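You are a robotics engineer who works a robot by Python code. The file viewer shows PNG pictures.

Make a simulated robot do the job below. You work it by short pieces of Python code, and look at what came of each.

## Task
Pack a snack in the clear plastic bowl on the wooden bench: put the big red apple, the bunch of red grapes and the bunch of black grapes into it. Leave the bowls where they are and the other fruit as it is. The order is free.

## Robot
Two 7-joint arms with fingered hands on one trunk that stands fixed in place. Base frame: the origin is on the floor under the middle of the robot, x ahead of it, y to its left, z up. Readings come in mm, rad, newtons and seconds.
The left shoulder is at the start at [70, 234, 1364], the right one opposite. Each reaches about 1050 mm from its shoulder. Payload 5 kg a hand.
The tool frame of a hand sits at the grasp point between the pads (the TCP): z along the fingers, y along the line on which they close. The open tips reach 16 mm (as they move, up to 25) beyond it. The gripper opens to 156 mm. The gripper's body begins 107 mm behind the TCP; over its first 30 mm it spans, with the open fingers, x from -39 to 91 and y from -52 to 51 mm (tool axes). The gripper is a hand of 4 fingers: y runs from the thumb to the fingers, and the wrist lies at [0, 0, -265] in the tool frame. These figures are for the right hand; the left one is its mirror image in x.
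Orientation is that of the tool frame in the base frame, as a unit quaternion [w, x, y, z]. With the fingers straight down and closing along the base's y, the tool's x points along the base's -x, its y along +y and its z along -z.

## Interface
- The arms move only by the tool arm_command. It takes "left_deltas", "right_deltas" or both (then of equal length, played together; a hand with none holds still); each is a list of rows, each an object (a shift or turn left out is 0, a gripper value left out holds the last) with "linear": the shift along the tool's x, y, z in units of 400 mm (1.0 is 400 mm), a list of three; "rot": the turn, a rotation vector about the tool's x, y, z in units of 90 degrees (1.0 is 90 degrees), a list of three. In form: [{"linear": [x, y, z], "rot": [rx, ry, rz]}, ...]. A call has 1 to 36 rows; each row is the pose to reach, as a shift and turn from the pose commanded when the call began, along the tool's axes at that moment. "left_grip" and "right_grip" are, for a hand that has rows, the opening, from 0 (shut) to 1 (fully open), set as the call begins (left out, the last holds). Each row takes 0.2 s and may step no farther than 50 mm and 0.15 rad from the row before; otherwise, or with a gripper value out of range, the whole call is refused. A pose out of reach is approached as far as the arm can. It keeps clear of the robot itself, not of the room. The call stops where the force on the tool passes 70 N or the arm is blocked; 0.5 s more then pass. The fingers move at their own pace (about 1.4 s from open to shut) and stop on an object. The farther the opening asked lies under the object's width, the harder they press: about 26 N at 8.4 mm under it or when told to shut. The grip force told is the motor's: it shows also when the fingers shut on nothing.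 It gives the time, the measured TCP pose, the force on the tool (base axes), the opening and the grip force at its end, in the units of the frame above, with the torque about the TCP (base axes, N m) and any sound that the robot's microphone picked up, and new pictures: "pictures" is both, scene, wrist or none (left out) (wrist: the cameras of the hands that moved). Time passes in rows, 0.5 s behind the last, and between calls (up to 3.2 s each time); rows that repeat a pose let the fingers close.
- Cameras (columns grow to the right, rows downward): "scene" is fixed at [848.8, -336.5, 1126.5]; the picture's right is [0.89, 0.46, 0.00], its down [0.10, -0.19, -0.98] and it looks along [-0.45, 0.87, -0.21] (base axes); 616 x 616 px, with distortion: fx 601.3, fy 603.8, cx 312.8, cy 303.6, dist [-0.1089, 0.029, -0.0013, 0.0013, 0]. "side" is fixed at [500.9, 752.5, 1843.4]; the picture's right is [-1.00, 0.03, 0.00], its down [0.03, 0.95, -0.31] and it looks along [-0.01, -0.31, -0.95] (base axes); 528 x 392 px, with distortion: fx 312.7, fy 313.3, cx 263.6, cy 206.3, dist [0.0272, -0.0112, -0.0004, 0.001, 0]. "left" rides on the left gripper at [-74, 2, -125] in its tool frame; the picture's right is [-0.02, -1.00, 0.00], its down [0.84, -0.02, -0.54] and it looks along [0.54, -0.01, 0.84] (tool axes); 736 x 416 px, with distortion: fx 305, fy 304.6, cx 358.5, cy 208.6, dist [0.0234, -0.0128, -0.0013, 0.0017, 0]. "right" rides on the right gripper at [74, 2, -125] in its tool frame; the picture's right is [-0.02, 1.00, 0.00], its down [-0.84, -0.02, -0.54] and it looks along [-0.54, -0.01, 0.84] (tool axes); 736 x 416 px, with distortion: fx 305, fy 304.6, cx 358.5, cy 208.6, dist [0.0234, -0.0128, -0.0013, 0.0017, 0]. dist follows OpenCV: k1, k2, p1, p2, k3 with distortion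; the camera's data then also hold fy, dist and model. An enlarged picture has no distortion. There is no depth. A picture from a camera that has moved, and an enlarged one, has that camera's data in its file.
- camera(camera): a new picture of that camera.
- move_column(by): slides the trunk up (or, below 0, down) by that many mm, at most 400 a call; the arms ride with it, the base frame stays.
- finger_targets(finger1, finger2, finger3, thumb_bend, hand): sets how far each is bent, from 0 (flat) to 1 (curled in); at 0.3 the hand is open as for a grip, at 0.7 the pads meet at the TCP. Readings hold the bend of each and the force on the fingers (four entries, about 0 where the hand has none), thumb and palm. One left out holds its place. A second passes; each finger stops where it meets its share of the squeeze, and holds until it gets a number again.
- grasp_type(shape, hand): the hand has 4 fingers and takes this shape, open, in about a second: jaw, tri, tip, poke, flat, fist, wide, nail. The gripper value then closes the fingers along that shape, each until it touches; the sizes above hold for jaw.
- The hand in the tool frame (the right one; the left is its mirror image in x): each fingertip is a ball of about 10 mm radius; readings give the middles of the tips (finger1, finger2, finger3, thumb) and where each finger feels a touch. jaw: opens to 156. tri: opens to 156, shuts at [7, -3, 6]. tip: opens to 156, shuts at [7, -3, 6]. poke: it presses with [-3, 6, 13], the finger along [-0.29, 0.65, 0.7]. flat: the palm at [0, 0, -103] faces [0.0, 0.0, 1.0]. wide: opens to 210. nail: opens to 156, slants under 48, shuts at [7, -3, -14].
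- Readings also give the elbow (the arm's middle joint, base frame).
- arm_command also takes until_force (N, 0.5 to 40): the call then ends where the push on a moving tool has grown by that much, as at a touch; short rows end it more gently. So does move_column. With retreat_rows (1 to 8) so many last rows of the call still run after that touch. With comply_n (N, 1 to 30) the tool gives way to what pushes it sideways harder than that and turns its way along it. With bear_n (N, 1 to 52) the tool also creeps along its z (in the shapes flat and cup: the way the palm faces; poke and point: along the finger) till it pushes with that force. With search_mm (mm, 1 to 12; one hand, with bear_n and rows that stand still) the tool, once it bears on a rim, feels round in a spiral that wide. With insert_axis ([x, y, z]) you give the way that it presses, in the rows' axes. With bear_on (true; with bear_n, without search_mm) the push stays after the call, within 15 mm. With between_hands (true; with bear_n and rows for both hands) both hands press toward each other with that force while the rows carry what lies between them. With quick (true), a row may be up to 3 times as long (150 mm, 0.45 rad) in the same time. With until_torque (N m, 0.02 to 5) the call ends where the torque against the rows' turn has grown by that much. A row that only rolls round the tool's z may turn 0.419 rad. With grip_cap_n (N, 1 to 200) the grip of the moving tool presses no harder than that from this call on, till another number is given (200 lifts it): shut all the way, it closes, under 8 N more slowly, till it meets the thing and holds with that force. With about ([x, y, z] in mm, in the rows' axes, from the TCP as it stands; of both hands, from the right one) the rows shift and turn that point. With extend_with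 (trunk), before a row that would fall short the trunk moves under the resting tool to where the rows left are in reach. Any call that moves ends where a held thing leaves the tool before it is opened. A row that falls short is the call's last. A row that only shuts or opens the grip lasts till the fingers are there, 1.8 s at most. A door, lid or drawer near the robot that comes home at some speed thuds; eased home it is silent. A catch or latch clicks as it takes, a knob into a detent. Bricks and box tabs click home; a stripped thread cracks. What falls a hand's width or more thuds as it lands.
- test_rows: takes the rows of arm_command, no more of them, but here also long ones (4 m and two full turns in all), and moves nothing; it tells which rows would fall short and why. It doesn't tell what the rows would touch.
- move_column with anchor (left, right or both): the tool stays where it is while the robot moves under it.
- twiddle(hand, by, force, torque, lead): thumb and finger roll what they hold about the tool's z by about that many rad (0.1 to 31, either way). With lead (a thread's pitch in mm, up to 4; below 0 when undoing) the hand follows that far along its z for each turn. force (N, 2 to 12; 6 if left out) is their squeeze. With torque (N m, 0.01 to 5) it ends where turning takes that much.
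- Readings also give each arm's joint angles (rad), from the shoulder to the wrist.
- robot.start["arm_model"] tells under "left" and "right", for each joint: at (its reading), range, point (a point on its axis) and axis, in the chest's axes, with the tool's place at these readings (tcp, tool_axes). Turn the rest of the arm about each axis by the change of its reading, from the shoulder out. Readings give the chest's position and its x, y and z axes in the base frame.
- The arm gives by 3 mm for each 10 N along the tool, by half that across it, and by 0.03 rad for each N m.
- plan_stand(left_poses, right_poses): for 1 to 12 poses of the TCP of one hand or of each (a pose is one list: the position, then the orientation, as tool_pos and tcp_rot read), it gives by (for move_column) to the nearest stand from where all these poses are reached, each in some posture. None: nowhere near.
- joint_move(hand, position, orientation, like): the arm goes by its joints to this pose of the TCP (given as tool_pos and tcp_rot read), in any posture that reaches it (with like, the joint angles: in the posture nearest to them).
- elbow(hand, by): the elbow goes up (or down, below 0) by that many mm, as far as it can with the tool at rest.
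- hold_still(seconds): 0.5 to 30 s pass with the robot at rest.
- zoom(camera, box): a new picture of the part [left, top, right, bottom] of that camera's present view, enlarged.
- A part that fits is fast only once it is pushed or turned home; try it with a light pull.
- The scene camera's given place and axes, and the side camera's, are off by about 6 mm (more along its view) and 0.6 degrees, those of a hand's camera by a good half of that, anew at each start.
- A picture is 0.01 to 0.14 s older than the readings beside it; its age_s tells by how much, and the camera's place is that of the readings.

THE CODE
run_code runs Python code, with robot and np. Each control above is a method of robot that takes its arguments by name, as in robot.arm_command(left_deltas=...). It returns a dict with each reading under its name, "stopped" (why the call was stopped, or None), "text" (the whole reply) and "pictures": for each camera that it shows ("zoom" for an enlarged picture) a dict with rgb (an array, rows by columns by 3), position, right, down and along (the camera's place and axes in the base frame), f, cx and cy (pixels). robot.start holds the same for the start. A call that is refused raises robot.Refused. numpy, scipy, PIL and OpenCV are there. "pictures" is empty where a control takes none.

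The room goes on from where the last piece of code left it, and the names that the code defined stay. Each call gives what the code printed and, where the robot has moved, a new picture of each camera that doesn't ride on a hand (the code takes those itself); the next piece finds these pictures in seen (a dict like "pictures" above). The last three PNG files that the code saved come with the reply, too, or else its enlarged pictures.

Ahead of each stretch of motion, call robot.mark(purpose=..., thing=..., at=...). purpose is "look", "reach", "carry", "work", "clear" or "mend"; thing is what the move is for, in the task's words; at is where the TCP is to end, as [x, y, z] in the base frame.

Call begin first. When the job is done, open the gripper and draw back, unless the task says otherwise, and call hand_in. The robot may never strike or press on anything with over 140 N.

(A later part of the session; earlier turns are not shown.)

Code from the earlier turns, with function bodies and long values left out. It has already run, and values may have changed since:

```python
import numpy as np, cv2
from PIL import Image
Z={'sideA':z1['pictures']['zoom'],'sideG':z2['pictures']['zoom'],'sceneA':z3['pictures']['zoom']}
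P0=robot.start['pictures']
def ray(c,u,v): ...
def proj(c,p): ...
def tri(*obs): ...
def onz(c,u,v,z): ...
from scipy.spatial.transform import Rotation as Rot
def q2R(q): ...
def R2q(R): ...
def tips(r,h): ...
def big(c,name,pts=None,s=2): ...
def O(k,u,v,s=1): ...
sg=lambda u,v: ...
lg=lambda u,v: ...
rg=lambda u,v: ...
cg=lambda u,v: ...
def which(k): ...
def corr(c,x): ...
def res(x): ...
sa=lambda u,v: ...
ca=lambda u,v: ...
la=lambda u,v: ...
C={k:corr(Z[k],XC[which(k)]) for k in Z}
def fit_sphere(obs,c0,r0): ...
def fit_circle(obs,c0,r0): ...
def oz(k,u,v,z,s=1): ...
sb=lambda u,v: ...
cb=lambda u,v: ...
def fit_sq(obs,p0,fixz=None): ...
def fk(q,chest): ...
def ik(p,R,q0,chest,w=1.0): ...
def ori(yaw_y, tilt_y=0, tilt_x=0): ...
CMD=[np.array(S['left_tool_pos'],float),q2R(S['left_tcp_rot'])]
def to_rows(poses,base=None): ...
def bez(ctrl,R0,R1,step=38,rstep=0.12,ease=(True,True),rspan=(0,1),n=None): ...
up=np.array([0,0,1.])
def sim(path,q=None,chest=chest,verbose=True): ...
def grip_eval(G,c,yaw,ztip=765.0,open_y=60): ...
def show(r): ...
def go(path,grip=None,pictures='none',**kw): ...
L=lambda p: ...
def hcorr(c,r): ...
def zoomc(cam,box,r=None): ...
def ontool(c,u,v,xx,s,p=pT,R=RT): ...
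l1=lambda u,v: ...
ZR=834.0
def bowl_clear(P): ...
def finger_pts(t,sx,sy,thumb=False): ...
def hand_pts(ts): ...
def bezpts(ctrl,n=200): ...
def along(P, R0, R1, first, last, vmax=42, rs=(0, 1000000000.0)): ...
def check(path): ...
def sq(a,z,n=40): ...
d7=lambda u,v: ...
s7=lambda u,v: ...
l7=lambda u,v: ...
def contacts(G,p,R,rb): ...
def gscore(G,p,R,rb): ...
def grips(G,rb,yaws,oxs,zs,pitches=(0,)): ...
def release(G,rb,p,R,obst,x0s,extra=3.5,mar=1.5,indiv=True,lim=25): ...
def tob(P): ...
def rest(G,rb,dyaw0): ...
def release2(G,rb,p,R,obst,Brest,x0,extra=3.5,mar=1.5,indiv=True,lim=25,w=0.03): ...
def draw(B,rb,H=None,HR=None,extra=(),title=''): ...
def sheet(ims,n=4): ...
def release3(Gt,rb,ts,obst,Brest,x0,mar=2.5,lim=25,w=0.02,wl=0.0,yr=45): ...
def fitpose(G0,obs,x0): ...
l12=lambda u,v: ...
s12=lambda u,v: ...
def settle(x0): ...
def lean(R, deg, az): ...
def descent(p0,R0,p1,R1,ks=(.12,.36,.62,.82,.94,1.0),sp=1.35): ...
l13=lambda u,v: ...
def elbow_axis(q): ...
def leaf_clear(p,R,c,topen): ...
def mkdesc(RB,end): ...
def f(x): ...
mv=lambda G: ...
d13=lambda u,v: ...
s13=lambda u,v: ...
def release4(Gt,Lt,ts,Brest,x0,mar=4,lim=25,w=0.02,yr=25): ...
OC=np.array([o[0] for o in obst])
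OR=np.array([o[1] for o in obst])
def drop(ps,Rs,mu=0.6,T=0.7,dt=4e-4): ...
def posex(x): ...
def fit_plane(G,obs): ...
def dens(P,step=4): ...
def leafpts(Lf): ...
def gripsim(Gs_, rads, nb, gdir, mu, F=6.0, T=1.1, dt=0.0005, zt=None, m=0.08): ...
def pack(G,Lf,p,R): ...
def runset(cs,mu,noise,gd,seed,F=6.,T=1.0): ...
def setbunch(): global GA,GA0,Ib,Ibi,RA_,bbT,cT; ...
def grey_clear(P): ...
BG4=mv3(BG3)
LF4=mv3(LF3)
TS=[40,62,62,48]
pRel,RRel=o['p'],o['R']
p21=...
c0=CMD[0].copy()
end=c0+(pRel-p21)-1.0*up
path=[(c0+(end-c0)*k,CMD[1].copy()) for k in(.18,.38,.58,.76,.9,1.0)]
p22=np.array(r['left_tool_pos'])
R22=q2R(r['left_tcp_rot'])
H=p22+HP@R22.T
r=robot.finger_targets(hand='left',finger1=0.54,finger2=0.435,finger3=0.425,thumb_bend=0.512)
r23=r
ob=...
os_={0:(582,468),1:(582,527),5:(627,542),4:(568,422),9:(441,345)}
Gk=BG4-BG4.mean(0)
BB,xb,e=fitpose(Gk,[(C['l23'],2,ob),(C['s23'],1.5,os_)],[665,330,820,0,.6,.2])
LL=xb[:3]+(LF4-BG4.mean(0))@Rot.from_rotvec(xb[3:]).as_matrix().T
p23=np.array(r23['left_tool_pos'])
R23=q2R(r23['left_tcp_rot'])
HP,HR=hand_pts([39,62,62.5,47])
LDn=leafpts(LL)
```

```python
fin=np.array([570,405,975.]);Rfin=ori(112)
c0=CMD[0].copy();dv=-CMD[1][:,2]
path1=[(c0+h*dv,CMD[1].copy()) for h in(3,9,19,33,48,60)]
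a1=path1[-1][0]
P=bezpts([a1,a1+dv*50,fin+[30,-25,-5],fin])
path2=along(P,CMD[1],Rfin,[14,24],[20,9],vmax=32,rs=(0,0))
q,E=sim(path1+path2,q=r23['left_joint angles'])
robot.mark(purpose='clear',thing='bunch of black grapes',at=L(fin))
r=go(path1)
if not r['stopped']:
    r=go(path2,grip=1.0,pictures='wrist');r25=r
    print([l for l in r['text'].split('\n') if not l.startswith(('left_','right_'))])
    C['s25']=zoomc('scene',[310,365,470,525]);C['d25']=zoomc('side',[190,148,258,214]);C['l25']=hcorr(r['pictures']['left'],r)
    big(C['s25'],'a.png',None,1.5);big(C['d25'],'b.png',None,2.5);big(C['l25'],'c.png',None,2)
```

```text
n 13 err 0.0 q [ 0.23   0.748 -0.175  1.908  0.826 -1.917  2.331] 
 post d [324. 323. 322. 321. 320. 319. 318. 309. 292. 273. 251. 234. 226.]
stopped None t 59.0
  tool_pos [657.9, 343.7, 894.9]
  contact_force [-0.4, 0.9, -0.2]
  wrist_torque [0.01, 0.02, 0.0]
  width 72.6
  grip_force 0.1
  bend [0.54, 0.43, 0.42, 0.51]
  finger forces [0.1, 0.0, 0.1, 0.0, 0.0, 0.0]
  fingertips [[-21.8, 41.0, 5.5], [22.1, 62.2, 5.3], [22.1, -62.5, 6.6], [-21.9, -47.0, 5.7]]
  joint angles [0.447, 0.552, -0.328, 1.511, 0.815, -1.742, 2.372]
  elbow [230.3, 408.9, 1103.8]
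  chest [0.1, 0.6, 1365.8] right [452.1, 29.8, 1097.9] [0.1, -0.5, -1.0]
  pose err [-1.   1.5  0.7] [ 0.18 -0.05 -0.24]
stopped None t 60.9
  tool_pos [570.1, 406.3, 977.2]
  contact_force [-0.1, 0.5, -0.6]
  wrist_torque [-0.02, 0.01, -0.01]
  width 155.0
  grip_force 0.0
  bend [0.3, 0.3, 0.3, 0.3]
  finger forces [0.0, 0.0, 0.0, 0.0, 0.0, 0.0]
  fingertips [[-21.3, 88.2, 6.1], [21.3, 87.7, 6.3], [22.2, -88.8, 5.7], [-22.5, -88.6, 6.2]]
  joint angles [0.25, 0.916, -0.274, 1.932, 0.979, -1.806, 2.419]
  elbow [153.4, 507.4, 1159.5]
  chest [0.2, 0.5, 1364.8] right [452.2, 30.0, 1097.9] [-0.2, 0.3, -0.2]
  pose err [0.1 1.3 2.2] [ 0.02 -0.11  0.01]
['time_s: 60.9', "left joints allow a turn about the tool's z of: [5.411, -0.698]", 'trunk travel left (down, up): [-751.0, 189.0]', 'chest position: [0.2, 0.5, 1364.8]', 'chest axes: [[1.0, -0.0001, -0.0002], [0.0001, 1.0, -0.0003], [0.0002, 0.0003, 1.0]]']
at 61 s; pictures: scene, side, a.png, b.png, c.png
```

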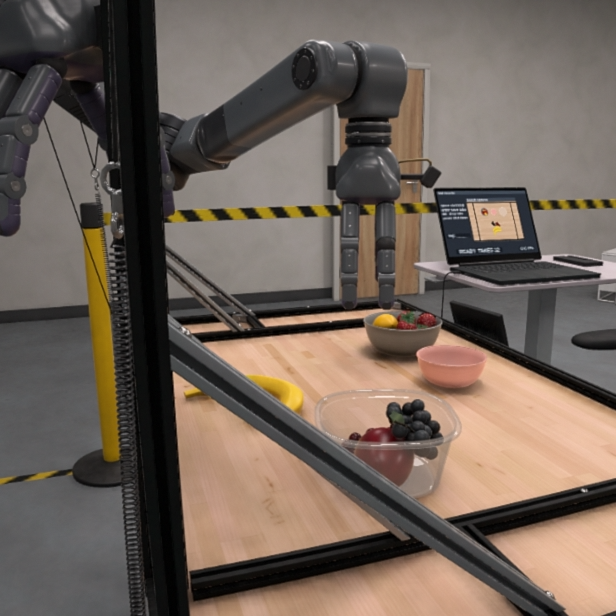

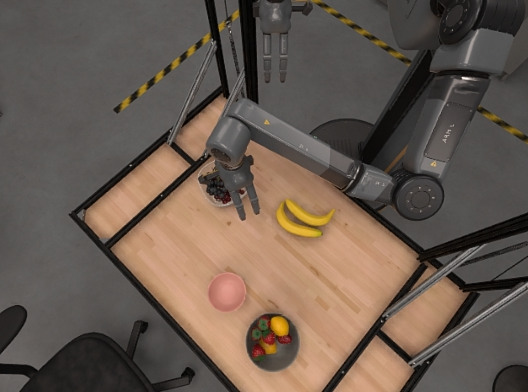

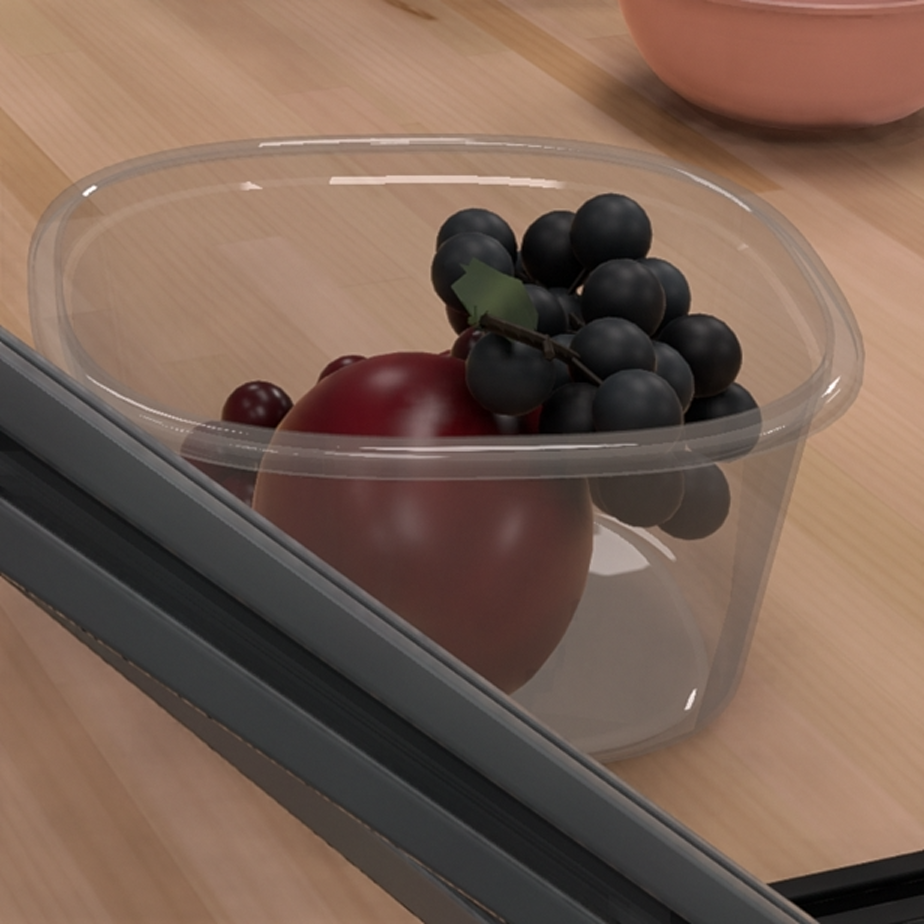

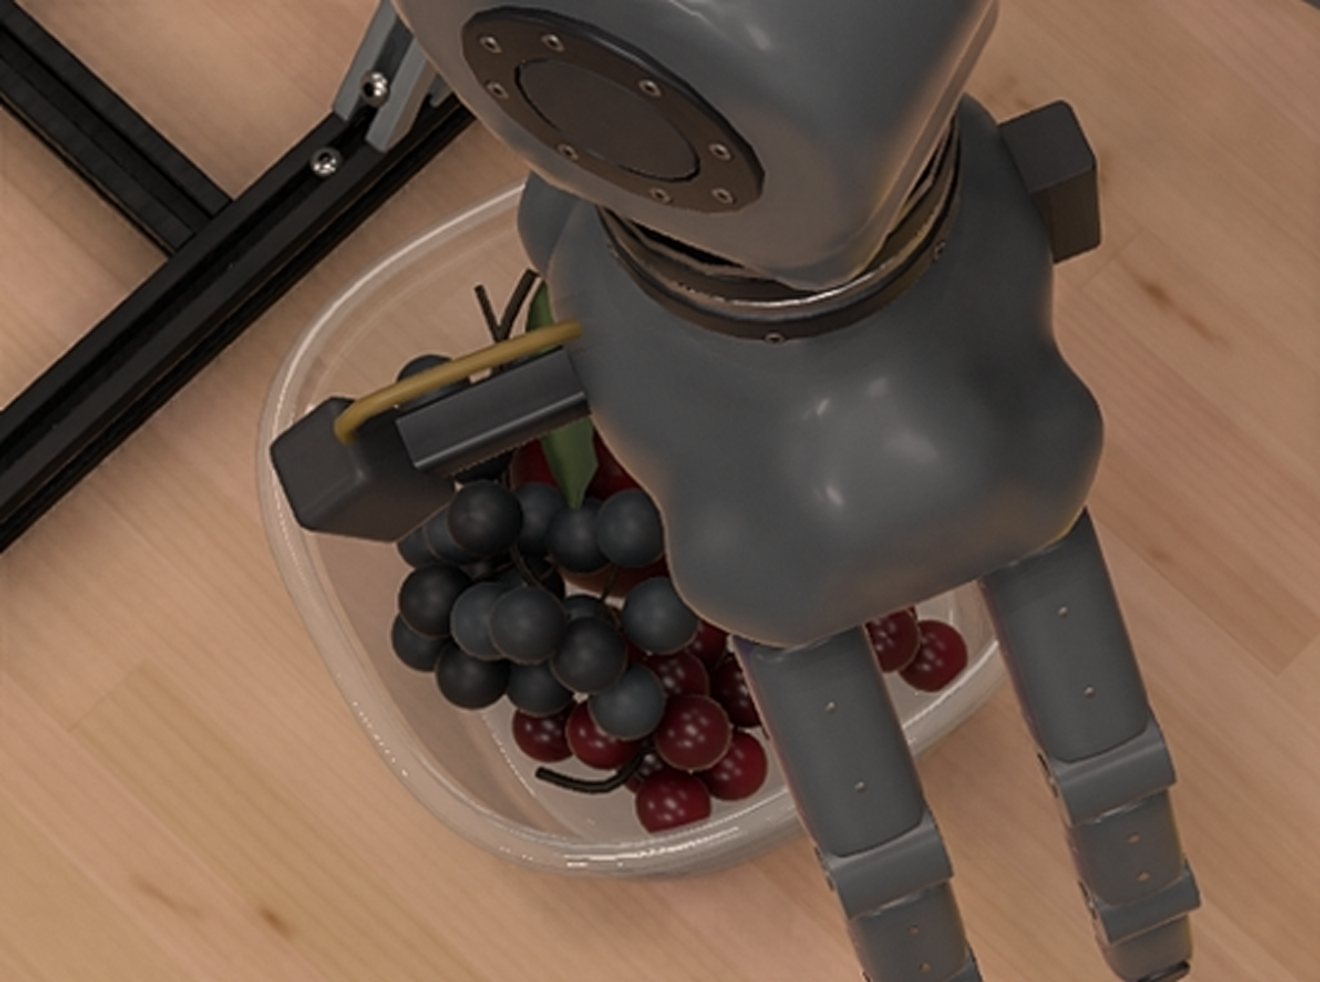

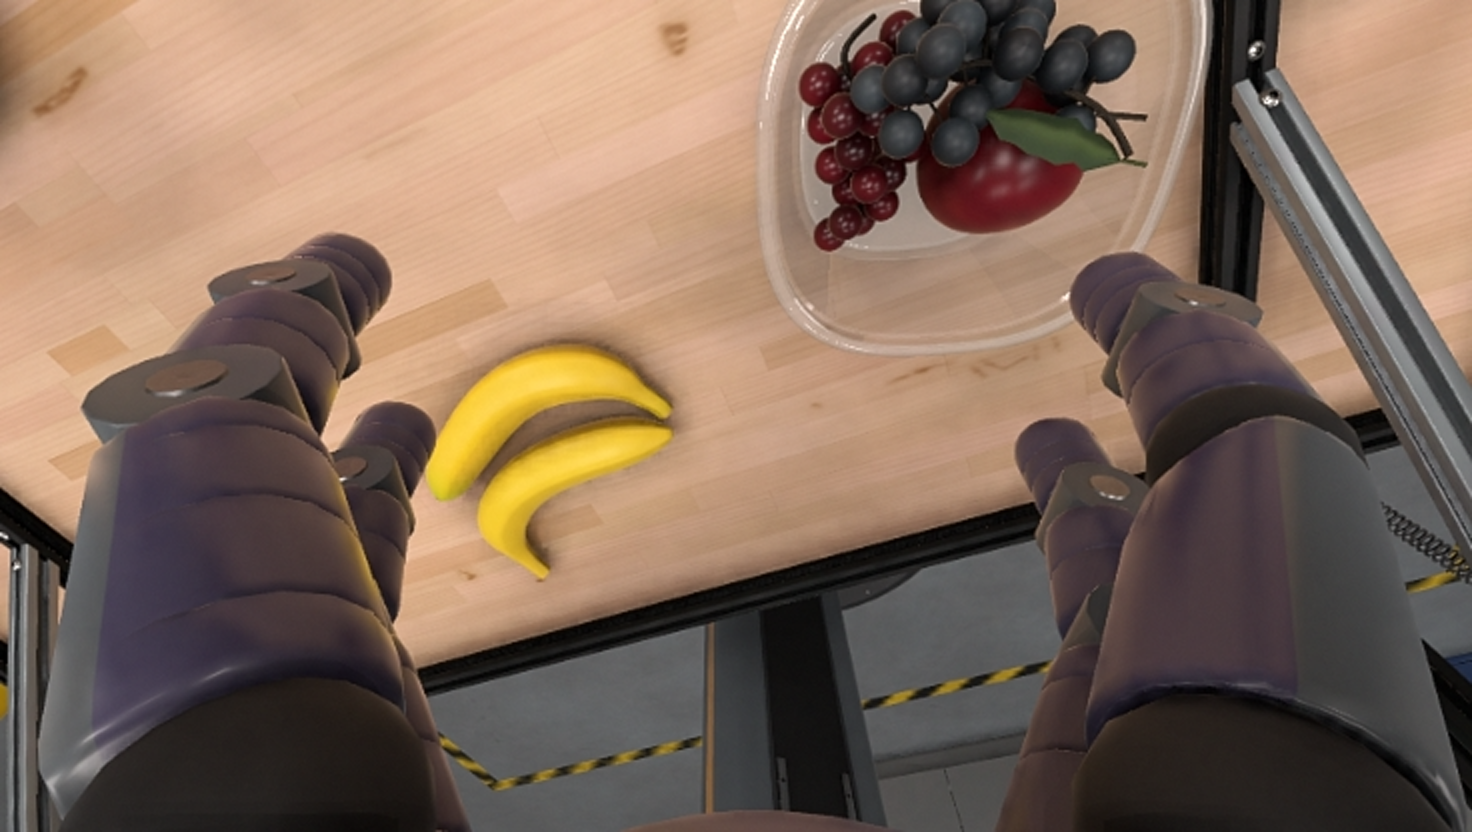

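```python
os_={14:(611,234),7:(622,302),4:(613,358),0:(638,413),3:(511,370),9:(472,274),15:(476,247),16:(560,250),11:(702,354),1:(637,481),5:(690,498)}
od={14:(527,623),7:(485,517),9:(632,526),15:(660,615),16:(588,655),17:(627,702),13:(488,621),11:(437,600),19:(473,672),12:(426,634),8:(585,536)}
BBf,xb,e=fitpose(Gk,[(C['s25'],1.5,os_),(C['d25'],2.5,od)],xb);print('black middle',tob(BBf.mean(0))[0].round(1),'top',round(BBf[:,2].max()+8.9),'low',round(BBf[:,2].min()-8.9),'fit',round(e,1),'rim',ZR)
s25=lambda u,v:O('s25',u,v,1.5)
print('clear bowl shift mm (left/right edge)',[(a-b)/1.5/C['s25']['f']*760 for a,b in((28,44*.75),(864,1158*.75))])
A=robot.zoom(camera='side',box=[200,190,345,385])['pictures']['zoom']
E_=robot.zoom(camera='side',box=[240,308,306,376])['pictures']['zoom']
Image.fromarray(np.hstack([Z['sideA2']['rgb'],E_['rgb']])).save('a.png')
Image.fromarray(np.hstack([P0['side']['rgb'],robot.camera(camera='side')['pictures']['side']['rgb']])).save('b.png')
S2=robot.zoom(camera='scene',box=[310,365,470,525])['pictures']['zoom']
print('change since last picture',np.abs(cv2.GaussianBlur(S2['rgb'].astype(np.float32),(0,0),2)-cv2.GaussianBlur(C['s25']['rgb'].astype(np.float32),(0,0),2)).max())
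Image.fromarray(np.hstack([Z['sceneB2']['rgb'],S2['rgb']])).save('c.png')
```

```text
black middle [ 37.7  -4.5 820.4] top 847 low 790 fit 1.0 rim 834.0
clear bowl shift mm (left/right edge) [-1.12457643420488, -1.0121187907843923]
change since last picture 1.2890778
at 61 s; pictures: a.png, b.png, c.png
```

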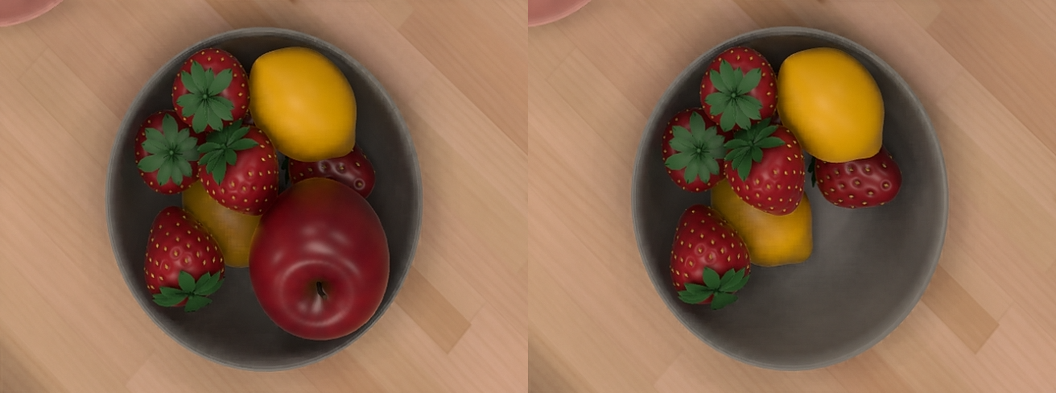

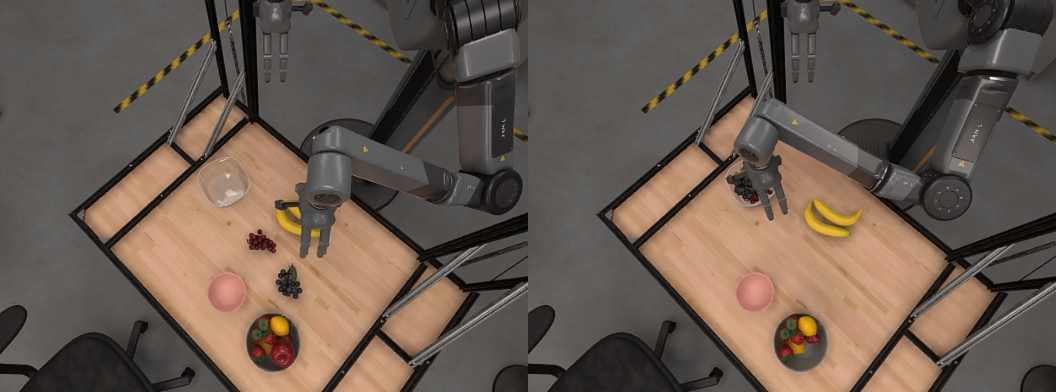

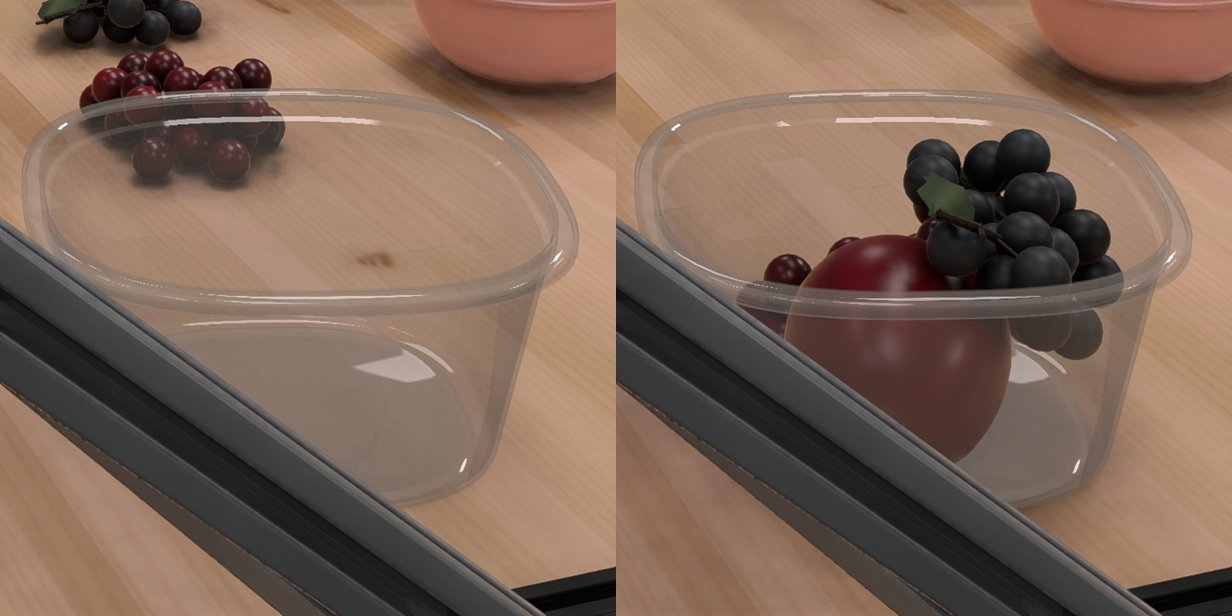

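Request:
hand_in()

```text
Handed in.
```

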